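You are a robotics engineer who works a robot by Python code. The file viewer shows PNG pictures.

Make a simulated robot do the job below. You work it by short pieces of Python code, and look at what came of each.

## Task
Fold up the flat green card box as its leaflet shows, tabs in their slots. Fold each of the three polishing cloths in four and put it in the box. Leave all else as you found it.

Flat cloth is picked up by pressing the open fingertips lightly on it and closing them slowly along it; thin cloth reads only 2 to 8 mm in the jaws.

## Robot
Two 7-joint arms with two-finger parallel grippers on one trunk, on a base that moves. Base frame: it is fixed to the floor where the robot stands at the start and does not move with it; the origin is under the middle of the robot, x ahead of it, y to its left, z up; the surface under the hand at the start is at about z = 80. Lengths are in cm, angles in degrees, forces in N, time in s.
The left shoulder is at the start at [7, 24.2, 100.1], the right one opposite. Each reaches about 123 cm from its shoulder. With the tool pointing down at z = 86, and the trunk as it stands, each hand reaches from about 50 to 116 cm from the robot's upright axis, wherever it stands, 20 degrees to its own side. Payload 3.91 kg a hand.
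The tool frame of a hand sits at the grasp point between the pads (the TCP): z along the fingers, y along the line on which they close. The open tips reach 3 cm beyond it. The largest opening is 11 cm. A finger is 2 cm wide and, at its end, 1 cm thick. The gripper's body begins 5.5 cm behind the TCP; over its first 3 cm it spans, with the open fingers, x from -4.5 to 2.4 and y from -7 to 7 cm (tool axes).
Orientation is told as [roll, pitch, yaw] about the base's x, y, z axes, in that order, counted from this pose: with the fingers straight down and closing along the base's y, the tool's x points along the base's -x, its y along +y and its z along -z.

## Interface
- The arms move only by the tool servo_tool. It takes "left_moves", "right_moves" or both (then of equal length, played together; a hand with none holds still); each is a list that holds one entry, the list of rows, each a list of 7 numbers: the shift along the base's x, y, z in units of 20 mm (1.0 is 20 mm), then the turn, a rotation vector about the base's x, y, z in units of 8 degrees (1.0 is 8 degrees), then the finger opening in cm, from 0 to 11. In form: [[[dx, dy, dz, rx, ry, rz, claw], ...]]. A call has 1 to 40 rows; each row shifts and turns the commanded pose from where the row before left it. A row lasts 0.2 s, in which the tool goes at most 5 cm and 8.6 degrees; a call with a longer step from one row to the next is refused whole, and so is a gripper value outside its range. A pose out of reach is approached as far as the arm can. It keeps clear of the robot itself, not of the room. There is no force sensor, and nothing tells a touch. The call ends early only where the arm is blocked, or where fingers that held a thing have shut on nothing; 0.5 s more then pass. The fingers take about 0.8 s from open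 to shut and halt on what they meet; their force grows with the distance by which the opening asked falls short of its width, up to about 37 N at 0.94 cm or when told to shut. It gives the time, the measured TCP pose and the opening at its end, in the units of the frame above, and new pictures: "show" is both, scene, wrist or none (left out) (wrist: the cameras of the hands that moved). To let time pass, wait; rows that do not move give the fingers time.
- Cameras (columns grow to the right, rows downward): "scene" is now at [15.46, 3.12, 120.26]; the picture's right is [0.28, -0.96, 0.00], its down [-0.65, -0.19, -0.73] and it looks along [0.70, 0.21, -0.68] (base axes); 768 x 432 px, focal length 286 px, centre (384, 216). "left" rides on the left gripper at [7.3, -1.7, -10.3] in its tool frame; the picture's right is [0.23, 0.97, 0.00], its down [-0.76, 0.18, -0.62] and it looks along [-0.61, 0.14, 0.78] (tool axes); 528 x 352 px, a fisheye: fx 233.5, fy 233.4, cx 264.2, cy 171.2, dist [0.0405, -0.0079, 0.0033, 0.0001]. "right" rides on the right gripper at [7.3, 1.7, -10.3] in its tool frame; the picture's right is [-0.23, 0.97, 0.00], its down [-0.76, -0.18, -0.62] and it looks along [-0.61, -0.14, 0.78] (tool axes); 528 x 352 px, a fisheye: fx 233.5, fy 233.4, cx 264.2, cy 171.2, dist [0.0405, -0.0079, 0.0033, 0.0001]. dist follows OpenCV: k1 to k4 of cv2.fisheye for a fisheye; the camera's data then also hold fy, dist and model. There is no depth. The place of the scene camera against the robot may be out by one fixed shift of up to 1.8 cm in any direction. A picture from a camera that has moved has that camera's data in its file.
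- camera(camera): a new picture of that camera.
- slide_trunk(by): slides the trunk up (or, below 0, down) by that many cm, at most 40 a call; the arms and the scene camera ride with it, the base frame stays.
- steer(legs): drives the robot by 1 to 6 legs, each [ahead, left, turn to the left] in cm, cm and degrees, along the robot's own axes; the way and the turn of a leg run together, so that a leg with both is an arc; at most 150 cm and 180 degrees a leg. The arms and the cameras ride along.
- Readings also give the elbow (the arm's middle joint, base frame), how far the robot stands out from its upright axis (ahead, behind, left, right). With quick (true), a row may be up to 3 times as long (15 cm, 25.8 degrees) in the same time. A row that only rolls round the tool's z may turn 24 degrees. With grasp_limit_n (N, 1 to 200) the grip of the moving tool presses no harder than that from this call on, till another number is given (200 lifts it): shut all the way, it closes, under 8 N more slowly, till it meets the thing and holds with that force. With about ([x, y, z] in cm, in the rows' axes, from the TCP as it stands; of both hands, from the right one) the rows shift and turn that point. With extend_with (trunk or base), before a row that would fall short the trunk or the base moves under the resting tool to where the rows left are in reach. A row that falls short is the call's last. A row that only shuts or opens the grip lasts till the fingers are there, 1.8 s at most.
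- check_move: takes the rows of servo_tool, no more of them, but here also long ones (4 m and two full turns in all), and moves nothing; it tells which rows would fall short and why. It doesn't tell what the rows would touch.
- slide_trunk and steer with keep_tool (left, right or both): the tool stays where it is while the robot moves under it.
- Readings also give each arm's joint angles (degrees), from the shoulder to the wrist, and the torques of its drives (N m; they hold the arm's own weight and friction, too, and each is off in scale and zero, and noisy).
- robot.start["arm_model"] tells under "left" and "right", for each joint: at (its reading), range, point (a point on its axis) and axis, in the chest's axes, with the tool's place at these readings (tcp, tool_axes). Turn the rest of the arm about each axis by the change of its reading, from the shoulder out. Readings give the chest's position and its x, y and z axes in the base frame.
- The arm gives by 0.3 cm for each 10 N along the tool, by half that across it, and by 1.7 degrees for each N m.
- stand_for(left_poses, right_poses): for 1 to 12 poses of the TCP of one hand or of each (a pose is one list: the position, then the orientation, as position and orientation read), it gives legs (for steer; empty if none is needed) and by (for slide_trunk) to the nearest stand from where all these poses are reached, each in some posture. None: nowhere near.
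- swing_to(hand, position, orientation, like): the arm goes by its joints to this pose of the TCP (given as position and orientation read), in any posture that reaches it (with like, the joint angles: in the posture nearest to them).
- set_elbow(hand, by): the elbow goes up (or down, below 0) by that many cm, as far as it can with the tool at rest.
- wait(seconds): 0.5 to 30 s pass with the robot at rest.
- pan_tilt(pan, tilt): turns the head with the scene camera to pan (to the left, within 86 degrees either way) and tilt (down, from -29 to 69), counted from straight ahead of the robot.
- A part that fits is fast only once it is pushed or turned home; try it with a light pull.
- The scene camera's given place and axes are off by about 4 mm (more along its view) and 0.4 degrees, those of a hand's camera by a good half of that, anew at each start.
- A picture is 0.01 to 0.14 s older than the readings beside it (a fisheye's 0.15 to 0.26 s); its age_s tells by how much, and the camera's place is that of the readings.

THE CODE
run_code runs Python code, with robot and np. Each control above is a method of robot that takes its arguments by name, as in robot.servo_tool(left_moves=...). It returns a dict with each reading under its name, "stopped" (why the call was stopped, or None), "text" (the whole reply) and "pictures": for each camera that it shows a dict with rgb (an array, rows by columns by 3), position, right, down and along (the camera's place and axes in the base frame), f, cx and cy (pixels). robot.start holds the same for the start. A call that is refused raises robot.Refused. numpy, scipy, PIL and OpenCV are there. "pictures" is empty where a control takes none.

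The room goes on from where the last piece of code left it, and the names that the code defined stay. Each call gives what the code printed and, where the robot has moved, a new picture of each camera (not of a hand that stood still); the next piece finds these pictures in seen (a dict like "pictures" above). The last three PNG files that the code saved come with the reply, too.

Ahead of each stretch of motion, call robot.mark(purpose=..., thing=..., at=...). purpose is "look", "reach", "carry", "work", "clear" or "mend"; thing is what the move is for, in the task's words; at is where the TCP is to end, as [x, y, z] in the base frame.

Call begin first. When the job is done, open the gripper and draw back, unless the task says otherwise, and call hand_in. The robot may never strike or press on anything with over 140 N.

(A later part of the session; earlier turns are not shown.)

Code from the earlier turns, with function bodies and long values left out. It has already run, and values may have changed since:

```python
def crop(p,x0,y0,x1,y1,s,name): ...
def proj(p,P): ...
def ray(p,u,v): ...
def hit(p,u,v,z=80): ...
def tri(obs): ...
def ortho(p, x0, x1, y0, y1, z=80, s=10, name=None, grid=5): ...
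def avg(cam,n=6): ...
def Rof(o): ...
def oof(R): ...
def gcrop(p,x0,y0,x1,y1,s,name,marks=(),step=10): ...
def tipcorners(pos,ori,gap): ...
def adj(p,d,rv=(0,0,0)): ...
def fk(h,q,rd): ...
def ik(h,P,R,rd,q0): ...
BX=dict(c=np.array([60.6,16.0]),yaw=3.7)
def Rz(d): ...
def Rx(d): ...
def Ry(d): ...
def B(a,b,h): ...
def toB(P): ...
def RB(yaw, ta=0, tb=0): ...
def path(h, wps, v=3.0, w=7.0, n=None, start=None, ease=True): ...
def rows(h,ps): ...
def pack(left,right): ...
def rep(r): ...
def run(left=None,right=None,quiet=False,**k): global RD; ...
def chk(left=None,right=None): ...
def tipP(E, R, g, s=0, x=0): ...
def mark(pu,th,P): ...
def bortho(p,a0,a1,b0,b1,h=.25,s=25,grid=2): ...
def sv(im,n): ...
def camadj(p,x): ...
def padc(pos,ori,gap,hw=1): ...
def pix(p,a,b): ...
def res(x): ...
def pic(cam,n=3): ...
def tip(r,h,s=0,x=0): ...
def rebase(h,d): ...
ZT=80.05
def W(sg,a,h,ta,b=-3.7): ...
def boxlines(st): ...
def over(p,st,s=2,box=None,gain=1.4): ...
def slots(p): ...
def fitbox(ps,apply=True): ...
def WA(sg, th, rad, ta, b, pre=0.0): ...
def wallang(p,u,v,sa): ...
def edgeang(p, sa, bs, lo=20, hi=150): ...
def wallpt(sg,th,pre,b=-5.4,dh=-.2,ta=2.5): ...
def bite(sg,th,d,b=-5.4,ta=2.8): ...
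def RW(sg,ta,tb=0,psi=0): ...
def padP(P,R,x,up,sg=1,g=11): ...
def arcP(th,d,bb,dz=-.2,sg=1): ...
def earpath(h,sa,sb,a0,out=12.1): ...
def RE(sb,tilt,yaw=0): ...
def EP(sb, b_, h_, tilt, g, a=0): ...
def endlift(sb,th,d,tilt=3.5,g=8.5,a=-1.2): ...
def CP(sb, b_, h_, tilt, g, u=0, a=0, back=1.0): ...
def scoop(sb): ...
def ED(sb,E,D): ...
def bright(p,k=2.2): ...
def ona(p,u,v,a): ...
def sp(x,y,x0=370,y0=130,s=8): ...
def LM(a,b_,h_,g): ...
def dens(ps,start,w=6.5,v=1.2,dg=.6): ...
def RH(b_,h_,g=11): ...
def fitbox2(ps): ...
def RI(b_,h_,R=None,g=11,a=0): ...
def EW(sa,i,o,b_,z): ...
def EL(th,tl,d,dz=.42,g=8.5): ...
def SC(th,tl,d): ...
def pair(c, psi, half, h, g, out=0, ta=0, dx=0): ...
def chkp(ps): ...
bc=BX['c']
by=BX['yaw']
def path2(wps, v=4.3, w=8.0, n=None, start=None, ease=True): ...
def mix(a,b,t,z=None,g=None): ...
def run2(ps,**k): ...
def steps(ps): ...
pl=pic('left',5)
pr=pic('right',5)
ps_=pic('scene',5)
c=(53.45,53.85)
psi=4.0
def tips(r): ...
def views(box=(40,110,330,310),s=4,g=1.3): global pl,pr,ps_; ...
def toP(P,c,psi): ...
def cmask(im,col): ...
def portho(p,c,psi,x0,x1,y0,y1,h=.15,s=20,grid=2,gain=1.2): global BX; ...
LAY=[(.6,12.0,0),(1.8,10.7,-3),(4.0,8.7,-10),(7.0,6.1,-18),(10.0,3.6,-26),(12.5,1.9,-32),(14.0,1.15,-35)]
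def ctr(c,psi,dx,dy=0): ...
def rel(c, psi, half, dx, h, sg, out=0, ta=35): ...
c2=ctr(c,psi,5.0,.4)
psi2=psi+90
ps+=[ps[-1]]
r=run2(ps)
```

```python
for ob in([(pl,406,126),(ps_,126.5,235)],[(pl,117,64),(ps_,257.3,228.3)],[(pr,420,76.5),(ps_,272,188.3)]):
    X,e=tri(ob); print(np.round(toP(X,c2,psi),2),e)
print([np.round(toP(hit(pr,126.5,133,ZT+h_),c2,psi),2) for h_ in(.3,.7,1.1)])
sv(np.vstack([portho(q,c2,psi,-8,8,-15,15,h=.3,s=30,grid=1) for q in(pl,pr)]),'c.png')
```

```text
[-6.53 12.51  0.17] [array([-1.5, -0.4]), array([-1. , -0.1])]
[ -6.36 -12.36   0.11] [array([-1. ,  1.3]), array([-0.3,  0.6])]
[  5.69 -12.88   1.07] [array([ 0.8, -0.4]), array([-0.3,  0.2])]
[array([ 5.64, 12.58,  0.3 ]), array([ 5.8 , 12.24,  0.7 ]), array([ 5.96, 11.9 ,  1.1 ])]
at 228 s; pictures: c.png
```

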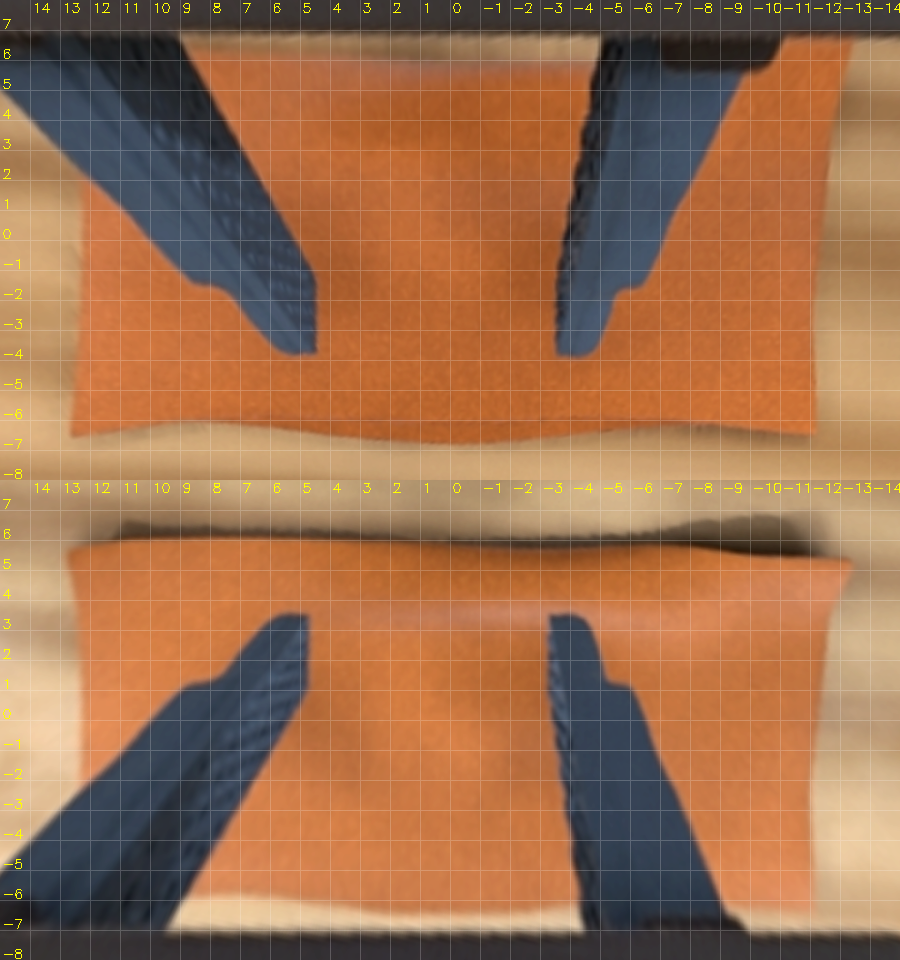

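```python
c2=ctr(c2,psi,-.2,-.1); psi2=psi+89.5
ps=[pair(c2,psi2,4.8,h_,6,2) for h_ in(2.6,1.3,.55,.15,.07)]
G=(5.4,4.8,4.2,3.6,3.0,2.4,1.8,1.2,0,0,0)
ps+=[pair(c2,psi2,4.8,.05-.012*i,g,2) for i,g in enumerate(G)]
mark('work','orange polishing cloth: pinch its short middle line',ps[-1][0][0])
r=run2(ps); tips(r); views((80,110,370,310))
sv(np.vstack([portho(q,c2,psi,-8,8,-15,15,h=.3,s=30,grid=1) for q in(pl,pr)]),'c.png')
```

```text
left at [53.31 54.13 83.27] box [-2.23 45.12  3.22] ori [-0.2, -2.0, 3.1] gap 1.1 err [-0.01 -0.05  0.29] [-0.2 -0.  -0.4] 
   tq [22.05, -16.55, 13.58, 0.95, -0.21, -0.26, -0.52] q [114.4, 74.8, -112.8, 130.1, 93.2, -85.4, 57.1]
right at [62.91 54.84 83.3 ] box [ 7.38 44.45  3.25] ori [0.3, -2.3, -176.4] gap 0.47 err [-0.2   0.06  0.32] [-0.3  0.3  0.1] 
   tq [40.07, 1.37, 17.98, -1.45, -0.21, 0.67, 0.07] q [94.2, -10.0, -91.0, 75.8, 96.2, -89.6, -97.9]
t 242.0 stopped None
left [[53.39, 54.67, 0.22], [53.44, 53.58, 0.22]]
right [[62.81, 54.58, 0.25], [62.78, 55.05, 0.25]]
at 242 s; pictures: scene, right, left, a.png, b.png, c.png
```

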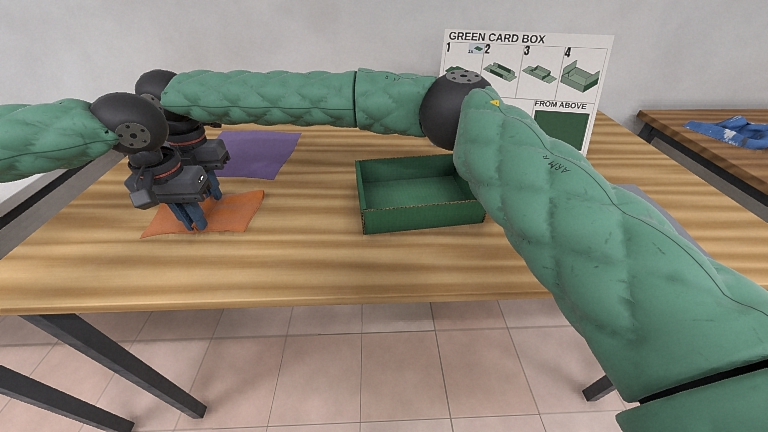

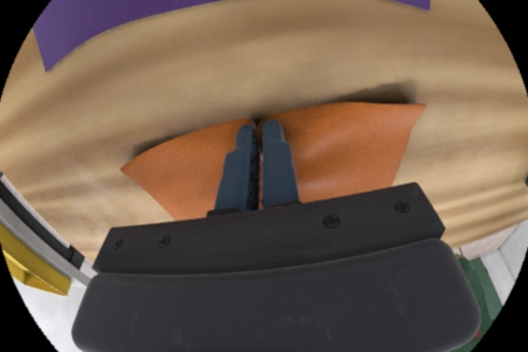

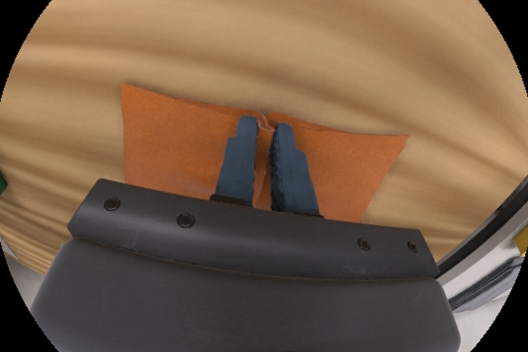

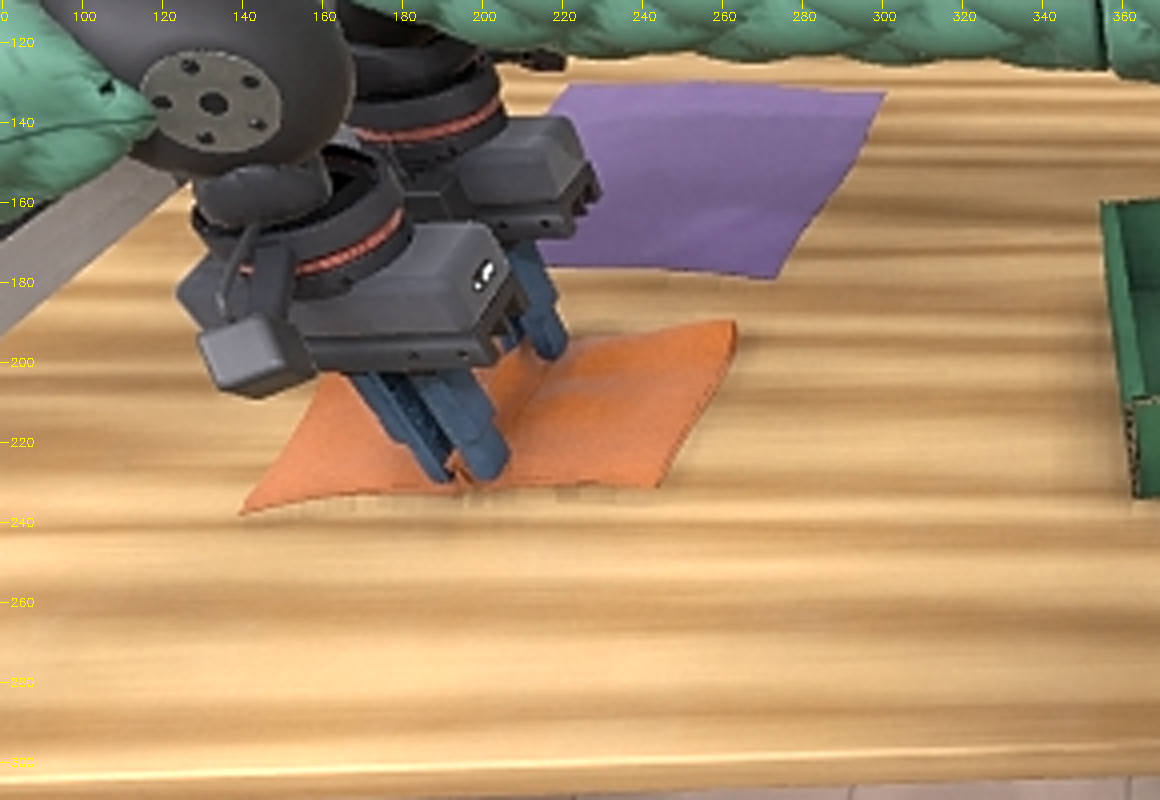

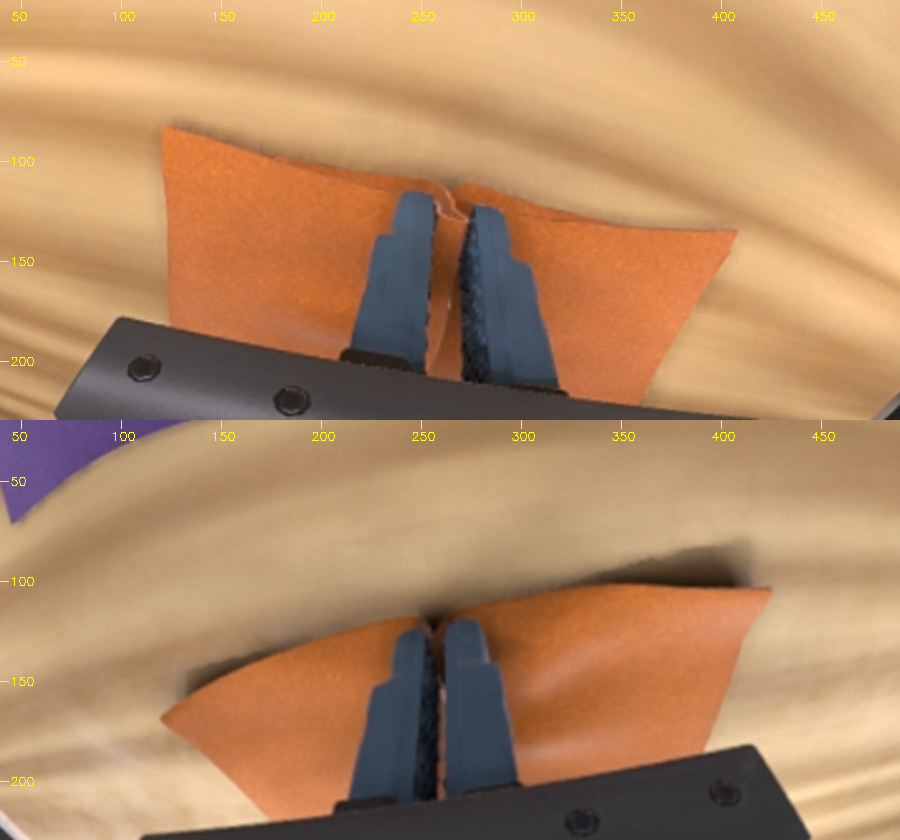

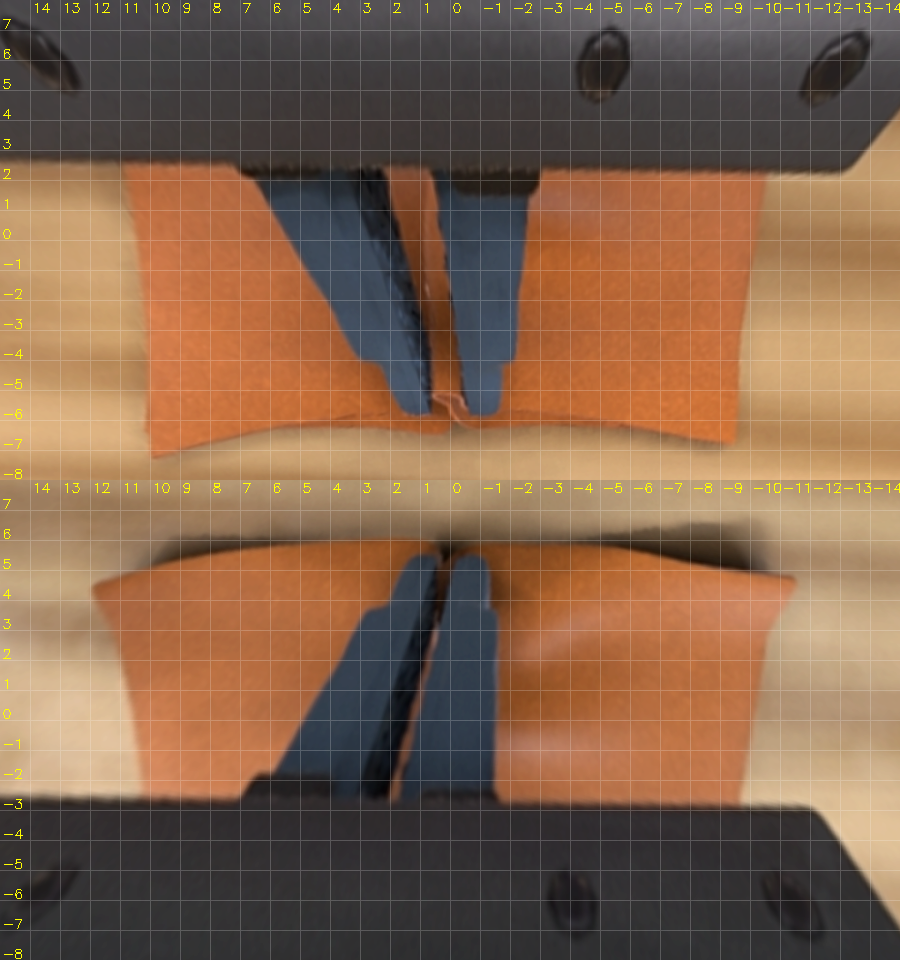

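```python
ps=path2([pair(c2,psi2,4.8,3,0,2,0,-.2),pair(c2,psi2,4.8,9,0,2,0,-1.5),pair(c2,psi2,4.8,14.5,0,2,0,-4.5)],v=2.3); ps+=[ps[-1]]
mark('carry','orange polishing cloth: lift it folded in four',ps[-1][0][0])
r=run2(ps); tips(r); views((60,80,350,280))
```

```text
left at [53.65 49.74 97.63] box [-2.52 40.73 17.58] ori [-0.2, -2.0, 3.1] gap 1.1 err [0.05 0.05 0.08] [-0.2 -0.  -0.4] 
   tq [27.62, -19.78, 15.68, -3.13, -0.45, -0.3, -0.37] q [123.2, 68.5, -105.2, 127.4, 106.8, -94.3, 61.1]
right at [63.21 50.37 97.59] box [ 7.03 39.98 17.54] ori [0.4, -2.3, -176.4] gap 0.47 err [-0.18  0.08  0.04] [-0.4  0.3  0.1] 
   tq [45.67, 6.18, 23.11, -1.81, -0.28, 0.94, 0.04] q [102.0, -5.6, -84.5, 78.4, 102.6, -96.9, -98.2]
t 244.5 stopped None
left [[53.73, 50.28, 14.58], [53.78, 49.19, 14.58]]
right [[63.11, 50.11, 14.54], [63.08, 50.58, 14.54]]
at 245 s; pictures: scene, right, left, a.png, b.png
```

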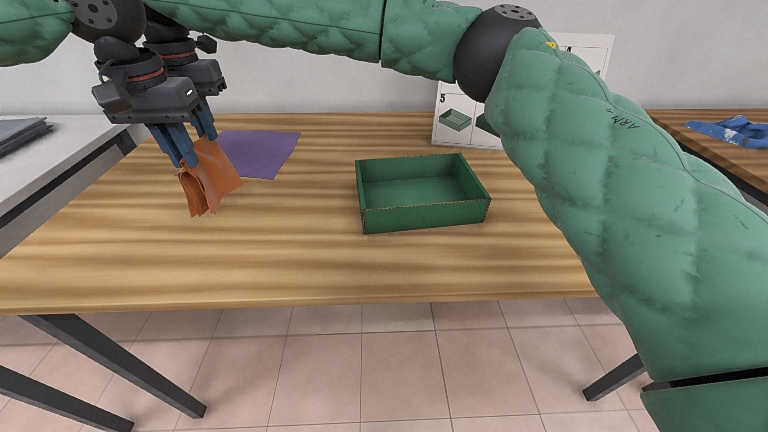

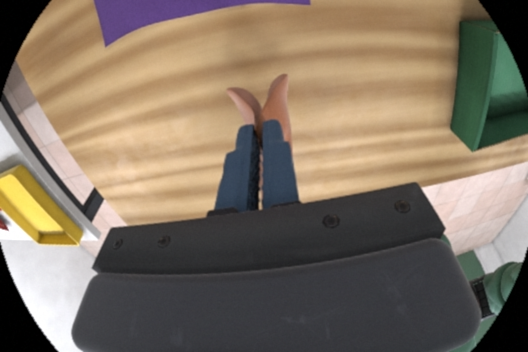

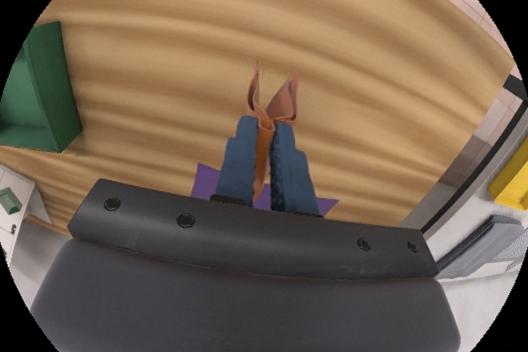

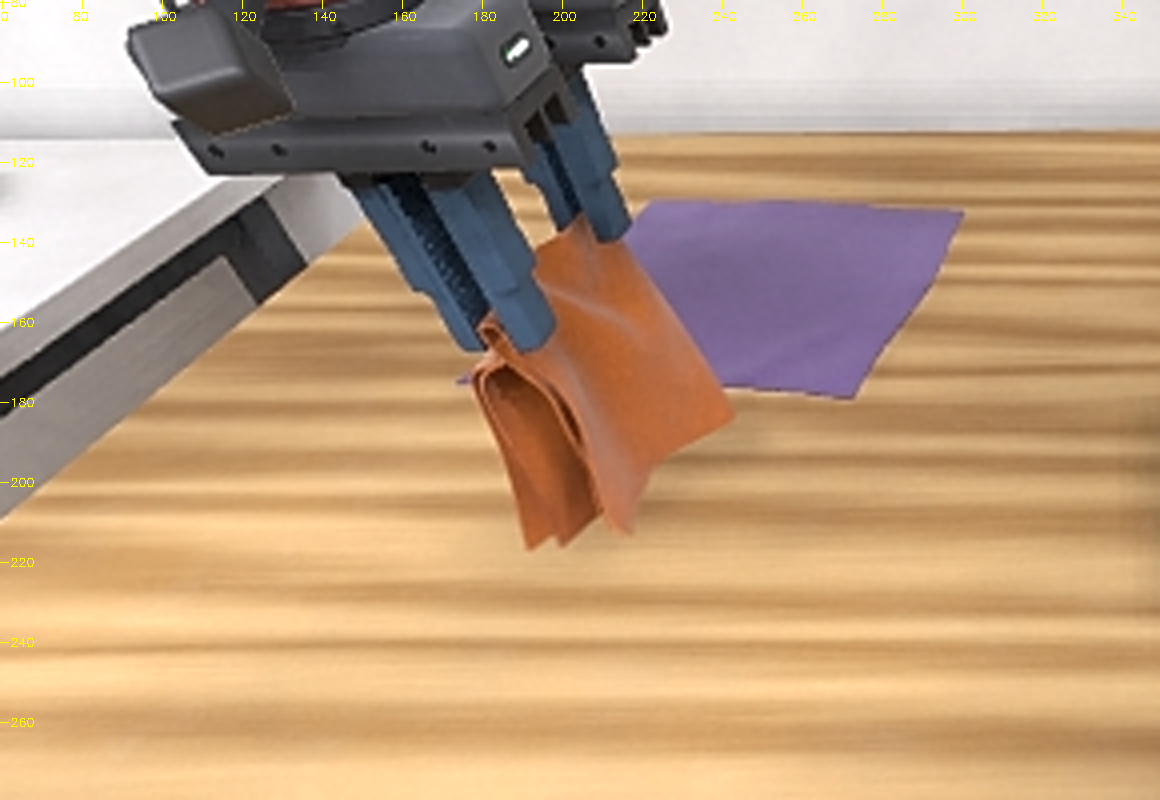

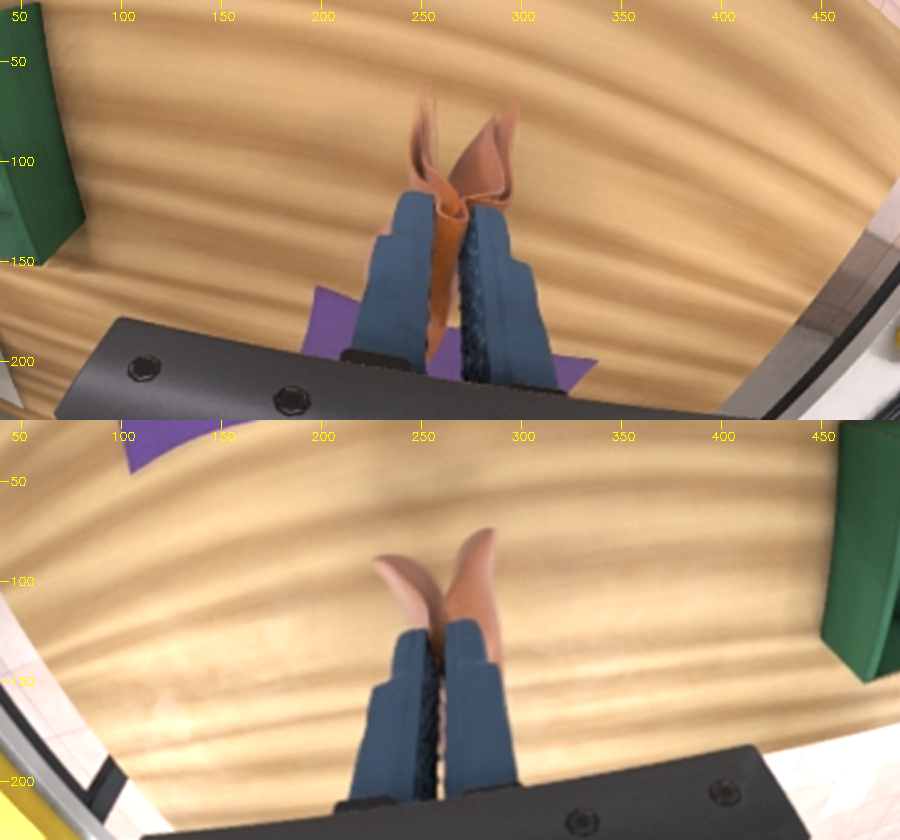

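```python
bc=BX['c']; by=BX['yaw']; pb=by+90
def PB(b_,h_,ta,g=0,half=4.8): return pair(bc,pb,half,h_,g,2,ta,b_)
ps=path2([pair(ctr(c2,psi2,-13),psi2+1.5,4.8,18.3,0,2,3),PB(17,19,14),PB(8.3,18,24),PB(6.3,13,28)],v=3.3,w=5); ps+=[ps[-1]]*2
steps(ps); chkp(ps)
mark('carry','orange polishing cloth: into the box',ps[-1][0][0])
r=run2(ps); tips(r); views((300,60,590,260))
```

```text
left 16 max step 3.59 3.44
right 16 max step 3.59 3.44
every row is in reach
left at [56.46 13.92 95.78] box [-4.86  4.87 15.73] ori [27.9, -1.5, 7.0] gap 1.07 err [ 0.05 -0.01  0.08] [-0.1  0.2 -0.3] 
   tq [42.65, -0.93, 15.09, -5.81, -0.2, -0.97, -0.45] q [122.1, 16.9, -108.9, 111.1, 115.7, -100.2, 92.3]
right at [65.96 15.4  95.82] box [ 4.76  4.98 15.77] ori [-27.9, -1.8, -170.8] gap 0.33 err [-0.16  0.07  0.12] [-0.1  0.   0. ] 
   tq [39.54, 0.08, 22.4, -0.88, -0.1, 1.26, -0.11] q [87.2, 36.5, -71.2, 108.4, 106.7, -82.5, -115.6]
t 250.5 stopped None
left [[56.29, 15.79, 13.33], [56.42, 14.85, 12.83]]
right [[65.67, 16.63, 13.04], [65.63, 16.92, 13.2]]
at 251 s; pictures: scene, right, left, a.png, b.png
```

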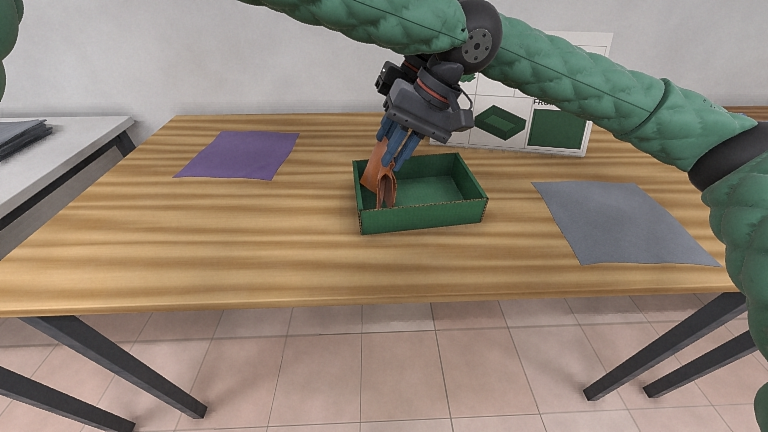

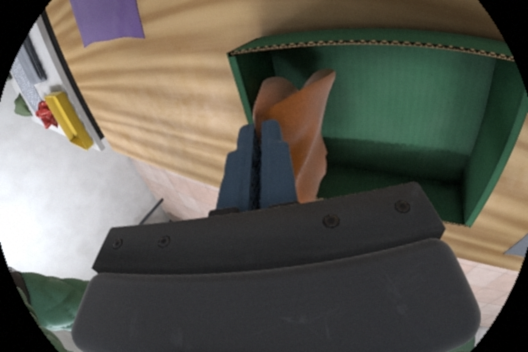

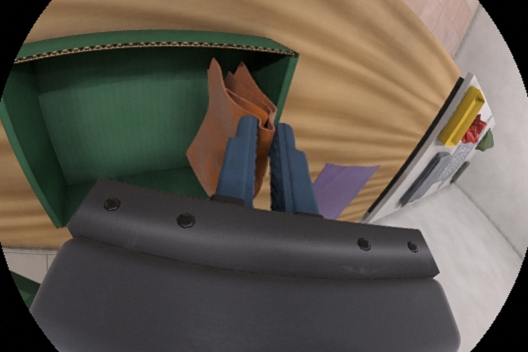

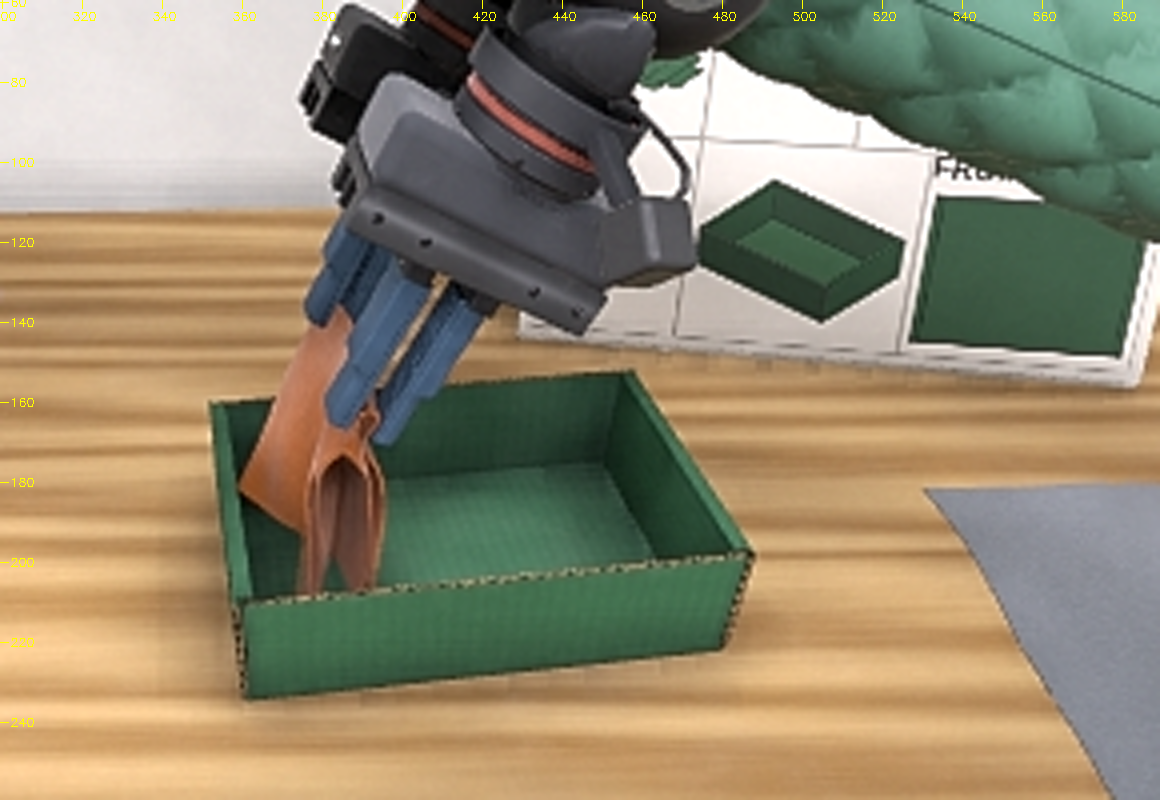

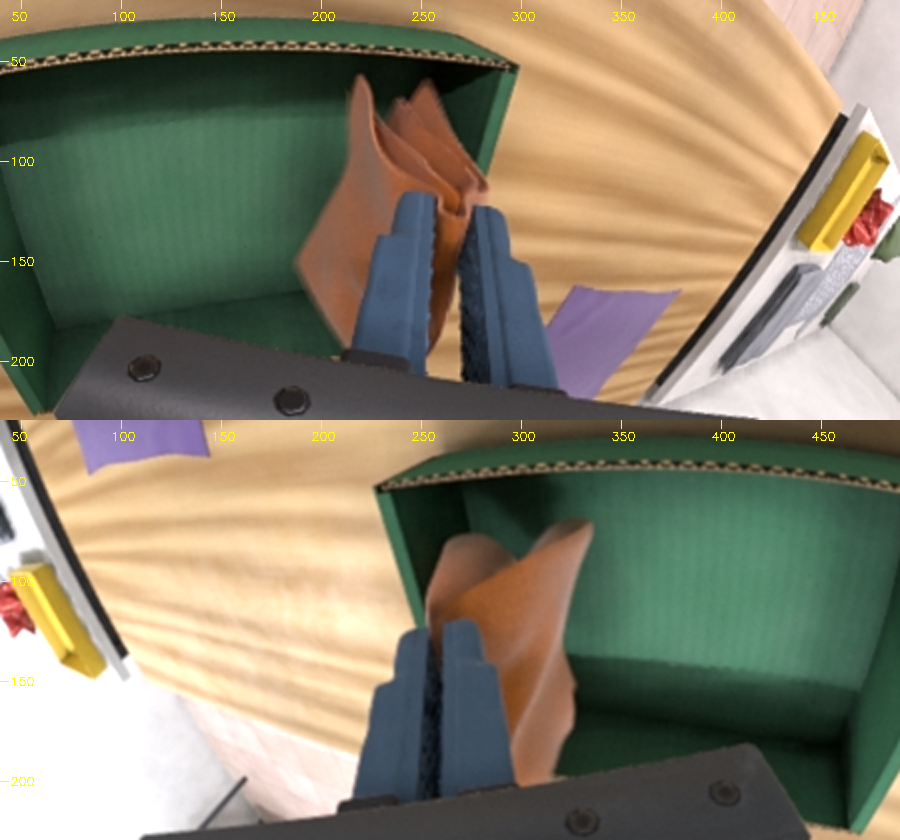

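```python
for nm,ob in(('front far',[(pl,188,150.5),(pr,334,69)]),('front near',[(pl,219,57),(pr,326,152)]),('rear far',[(ps_,359.3,182),(pr,272,76)])):
    X,e=tri(ob); print(nm,np.round(toB(X),2),e)
st=dict(n=90,f=90,nl=90,nr=90,fl=90,fr=90,L=(90,90,90),R=(90,90,90))
sv(over(pl,st,2),'a.png'); sv(over(pr,st,2),'b.png')
```

```text
front far [4.96 4.3  1.54] [array([-0.3,  0. ]), array([-0.4,  0. ])]
front near [-6.2   6.6   0.93] [array([-4.1, -0.4]), array([-3.2,  0.3])]
rear far [ 4.85 10.85  2.83] [array([1.2, 0.6]), array([-2.8, -0.3])]
at 251 s; pictures: a.png, b.png
```

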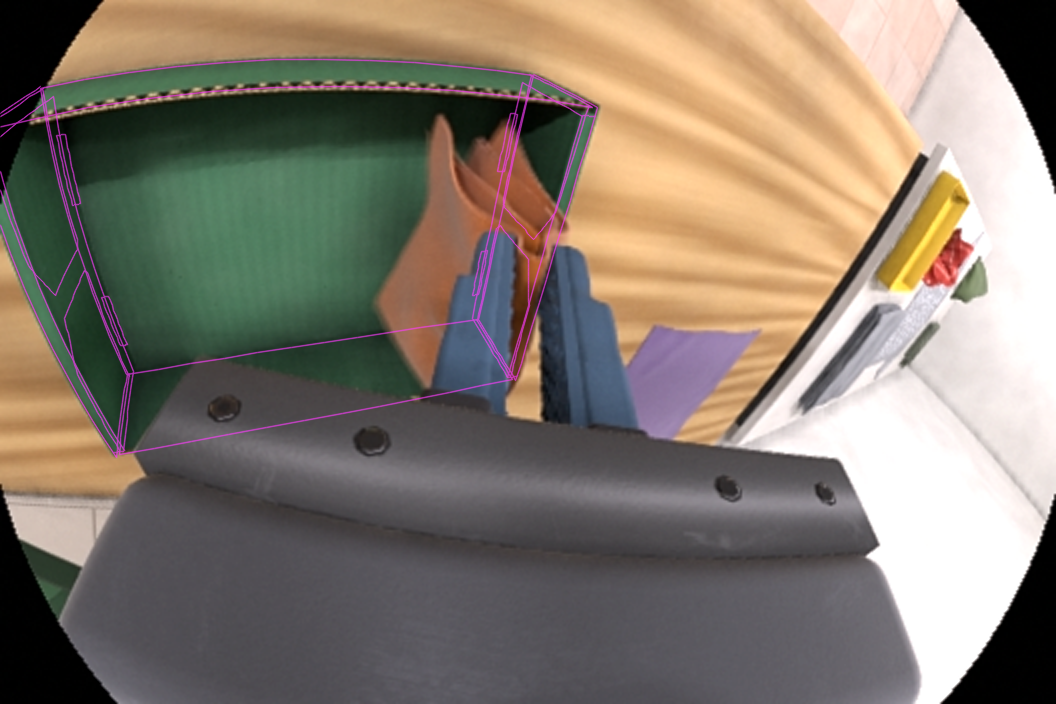

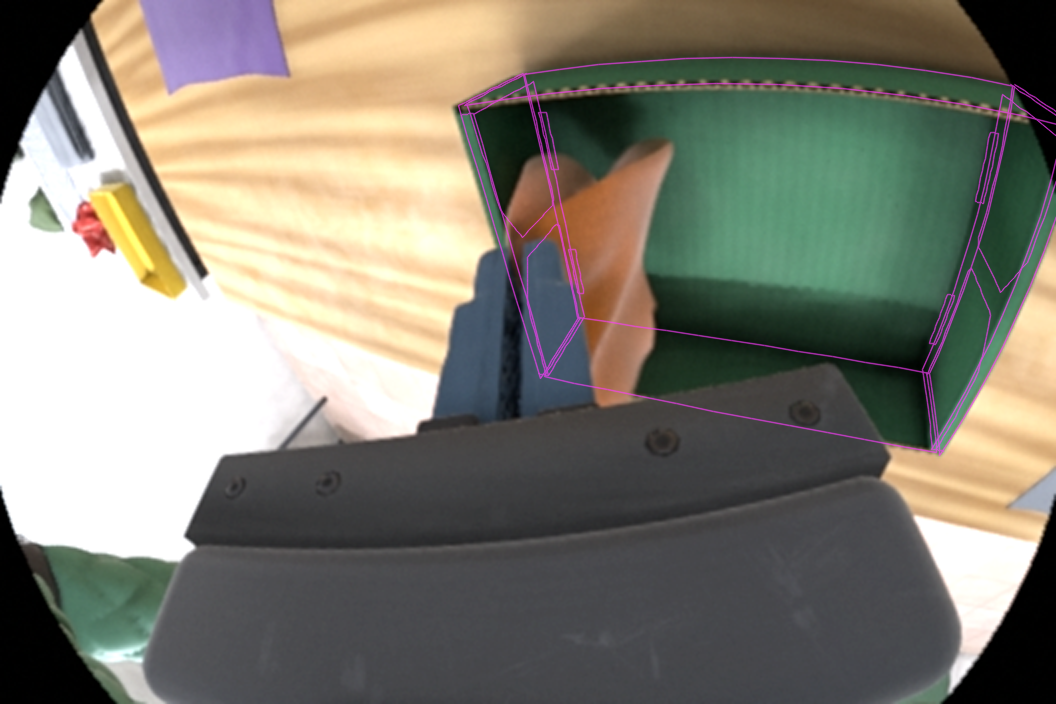

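```python
ps=path2([PB(7.9,12.2,31),PB(8.0,11.2,32),PB(6.3,10.7,32),PB(4.3,10.1,32),PB(2.4,8.7,32)],v=1.5,w=5); ps+=[ps[-1]]
mark('carry','orange polishing cloth: lay it in the box',PB(-4.5,1.4,24)[0][0])
r=run2(ps); tips(r); views((300,60,590,260))
```

```text
left at [56.97  9.98 91.37] box [-4.92  0.9  11.32] ori [32.0, -1.4, 6.9] gap 1.07 err [-0.02  0.09  0.08] [-0.1  0.3 -0.3] 
   tq [44.04, 1.06, 15.76, -5.45, -0.37, -0.86, -0.32] q [119.2, 10.7, -111.0, 107.4, 114.9, -100.7, 94.1]
right at [66.59 11.37 91.42] box [ 4.8   0.9  11.37] ori [-31.8, -1.8, -170.8] gap 0.33 err [-0.11  0.08  0.13] [-0.2  0.1 -0.1] 
   tq [40.33, 1.47, 21.44, 0.76, -0.04, 1.01, -0.02] q [82.0, 41.2, -70.1, 109.8, 106.5, -79.2, -120.7]
t 253.5 stopped None
left [[56.78, 12.02, 9.06], [56.9, 11.12, 8.49]]
right [[66.28, 12.78, 8.73], [66.24, 13.06, 8.91]]
at 254 s; pictures: scene, right, left, a.png, b.png
```

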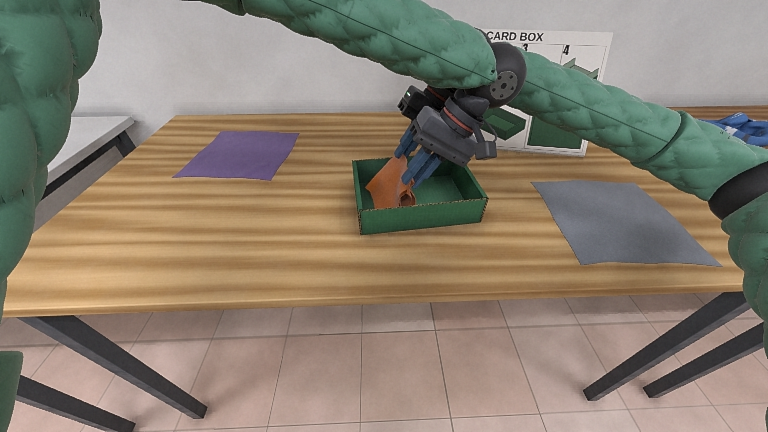

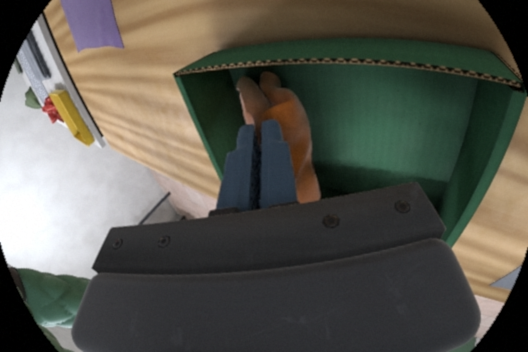

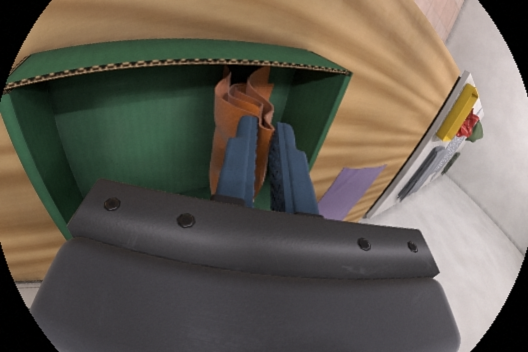

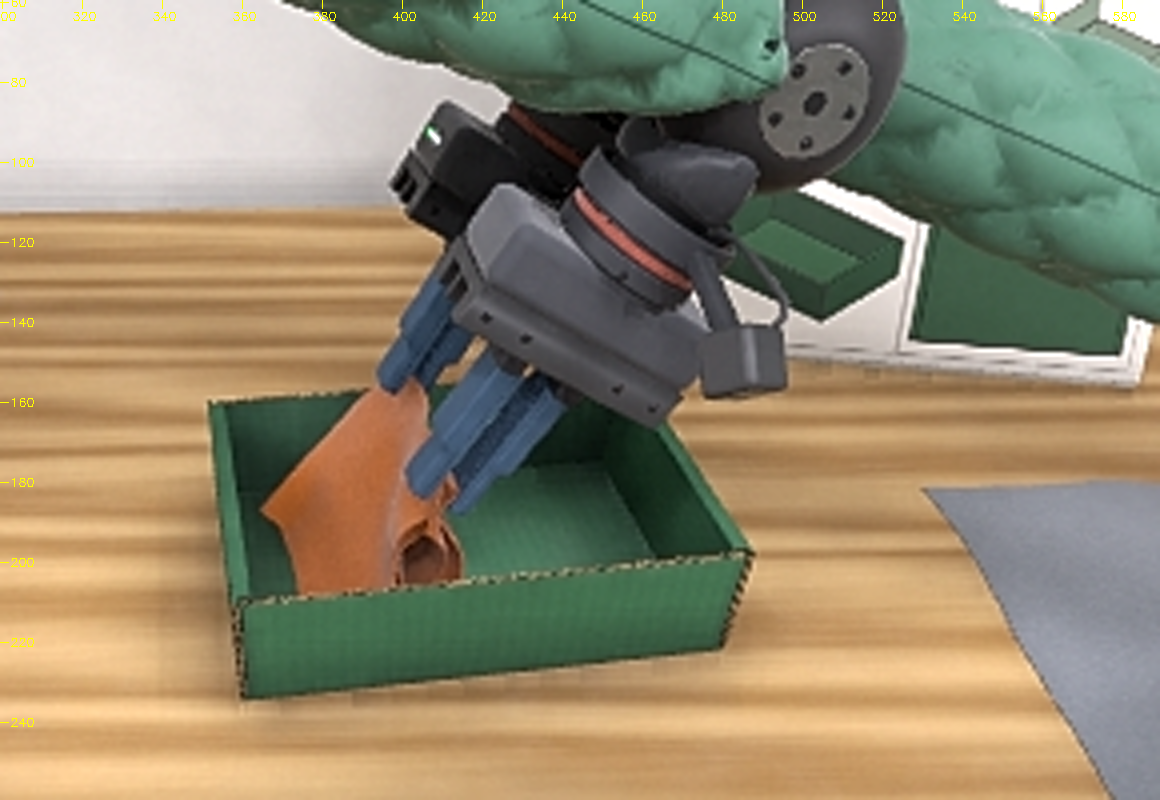

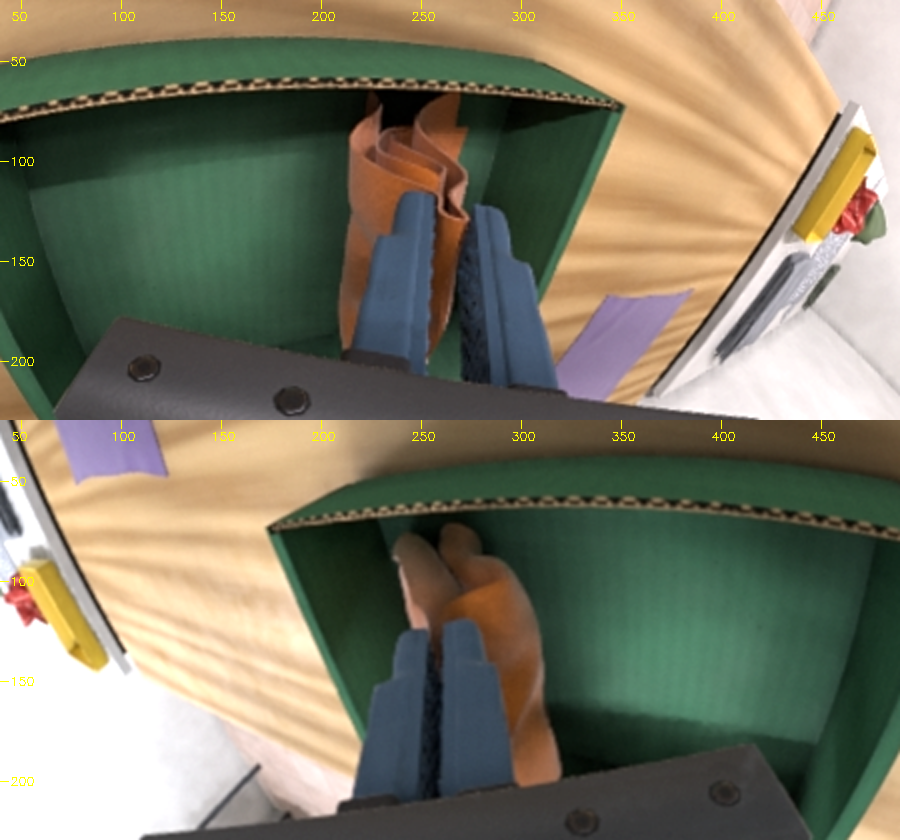

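```python
ps=path2([PB(0.0,7.0,32),PB(-2.0,5.0,29),PB(-3.7,3.0,25),PB(-4.8,1.6,23)],v=1.7,w=5); ps+=[ps[-1]]
r=run2(ps); tips(r); views((300,60,590,260))
```

```text
left at [57.96  3.18 84.46] box [-4.91 -5.97  4.41] ori [23.0, -1.8, 7.2] gap 1.07 err [-0.    0.    0.05] [-0.   0.  -0.2] 
   tq [45.37, 2.69, 16.8, -3.44, -0.34, -0.8, -0.39] q [113.3, 6.3, -110.7, 103.7, 110.1, -91.2, 96.9]
right at [67.51  4.61 84.53] box [ 4.75 -5.92  4.48] ori [-23.2, -1.9, -171.0] gap 0.33 err [-0.16  0.03  0.12] [ 0.2  0.1 -0. ] 
   tq [36.96, 2.78, 22.21, 0.27, 0.0, 0.91, 0.01] q [80.5, 46.0, -74.6, 110.3, 101.1, -82.4, -125.2]
t 255.5 stopped None
left [[57.83, 4.84, 1.86], [57.97, 3.87, 1.44]]
right [[67.26, 5.61, 1.66], [67.21, 5.91, 1.79]]
at 256 s; pictures: scene, right, left, a.png, b.png
```

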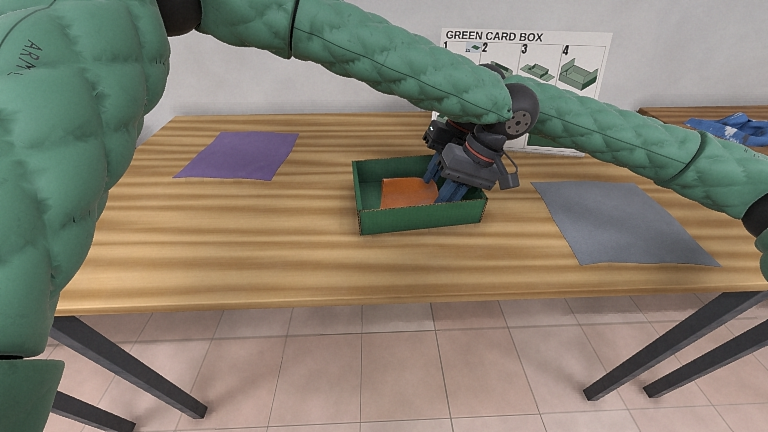

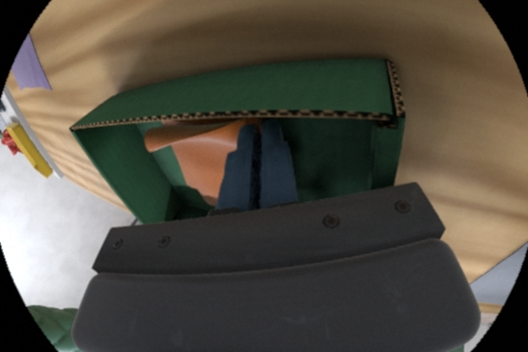

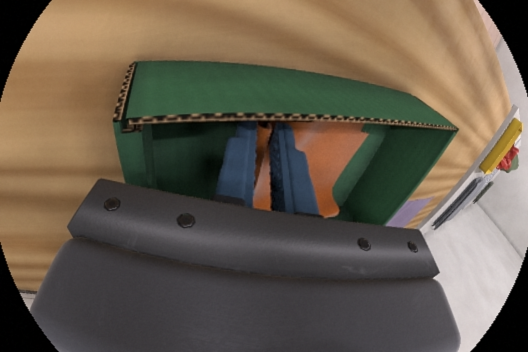

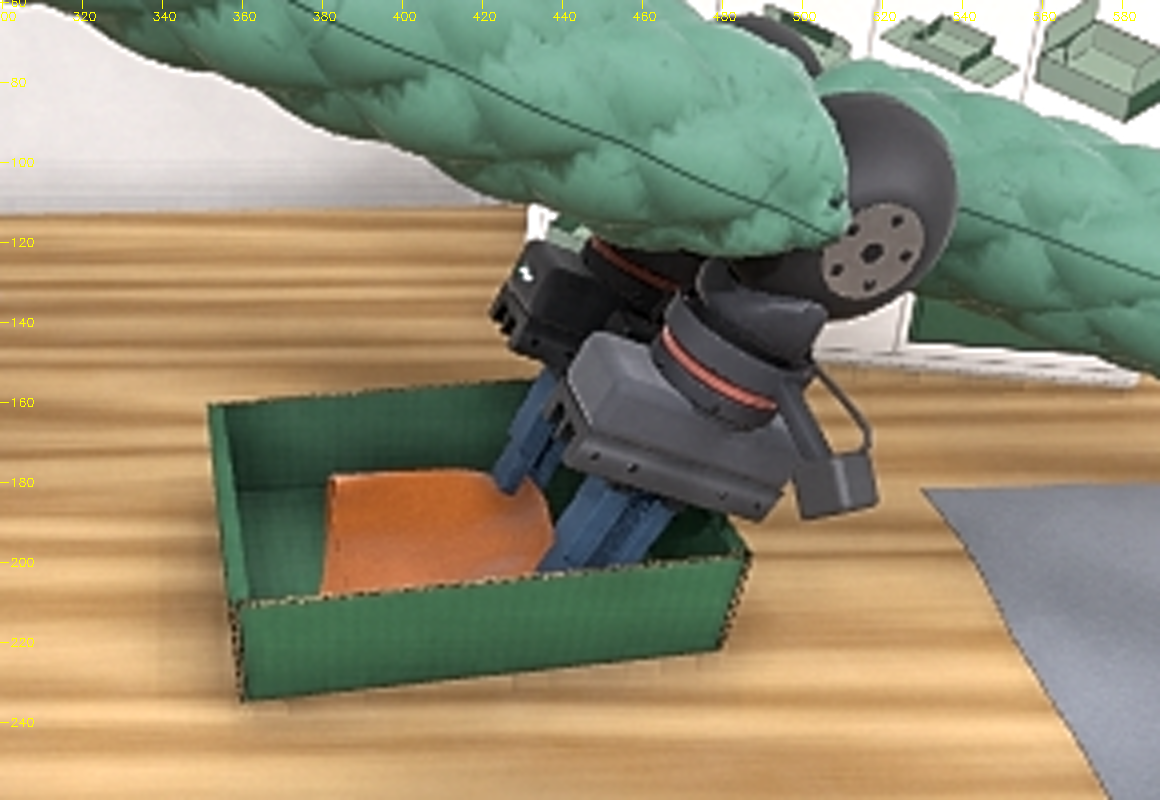

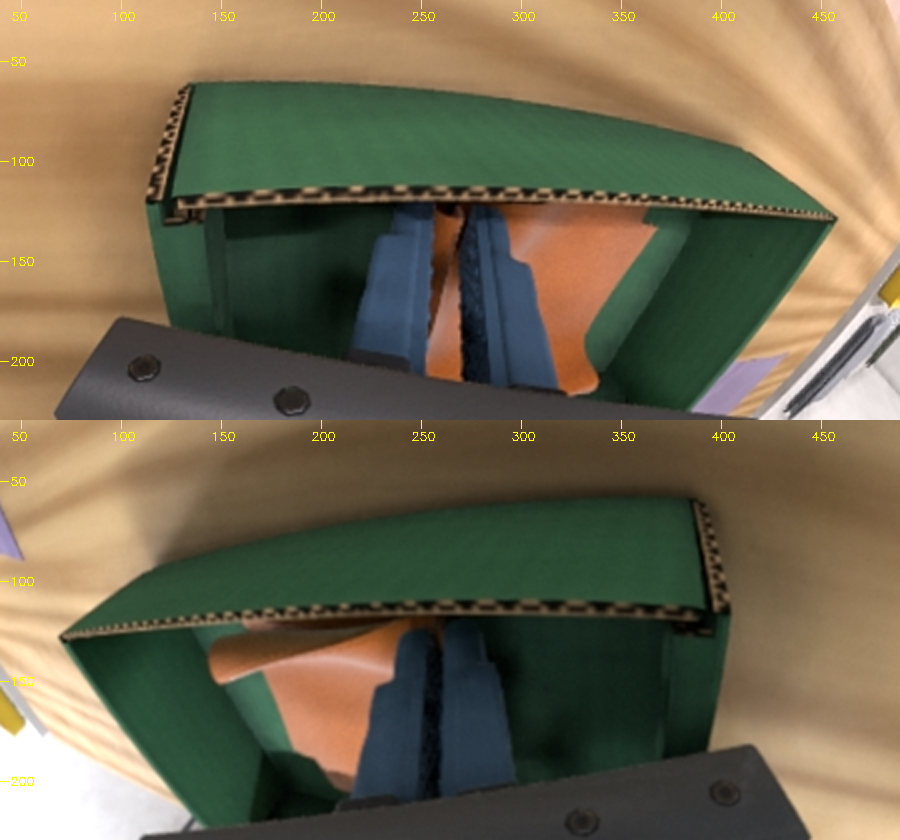

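```python
def PB2(b_,h_,ta,gl,gr): return [PB(b_,h_,ta,gl)[0],PB(b_,h_,ta,gr)[1]]
ps=[PB2(-4.85,1.8,23,2.3,1.9),PB2(-5.0,2.1,23,2.6,2.3),PB2(-5.4,3.2,22,2.8,2.6),PB2(-5.9,5.2,19,3,3),PB2(-5.9,7.8,15,3,3),PB2(-5.0,10.3,10,3,3),PB2(-4.2,11.5,6,3,3)]; ps+=[ps[-1]]
steps(ps)
mark('clear','orange polishing cloth',ps[-1][0][0])
r=run2(ps); tips(r); views((300,60,590,260))
```

```text
left 8 max step 2.81 5.0
right 8 max step 2.81 5.0
left at [57.74  4.54 94.58] box [-4.93 -4.59 14.53] ori [6.1, -1.8, 7.7] gap 3.05 err [-0.02 -0.08  0.05] [ 0.1  0.2 -0.3] 
   tq [43.39, 0.9, 16.86, -4.33, -0.47, -0.3, -0.32] q [116.7, 15.8, -102.1, 108.5, 111.6, -84.5, 95.5]
right at [67.35  6.04 94.62] box [ 4.79 -4.48 14.57] ori [-6.2, -2.2, -171.7] gap 3.05 err [-0.11  0.02  0.09] [ 0.2  0.2 -0.1] 
   tq [40.96, -0.22, 23.5, -0.99, -0.13, 0.87, 0.03] q [92.8, 39.7, -77.2, 108.2, 101.1, -98.6, -117.7]
t 258.2 stopped None
left [[57.58, 6.37, 11.71], [58.0, 3.37, 11.39]]
right [[67.4, 4.84, 11.43], [66.98, 7.85, 11.75]]
at 258 s; pictures: scene, right, left, a.png, b.png
```

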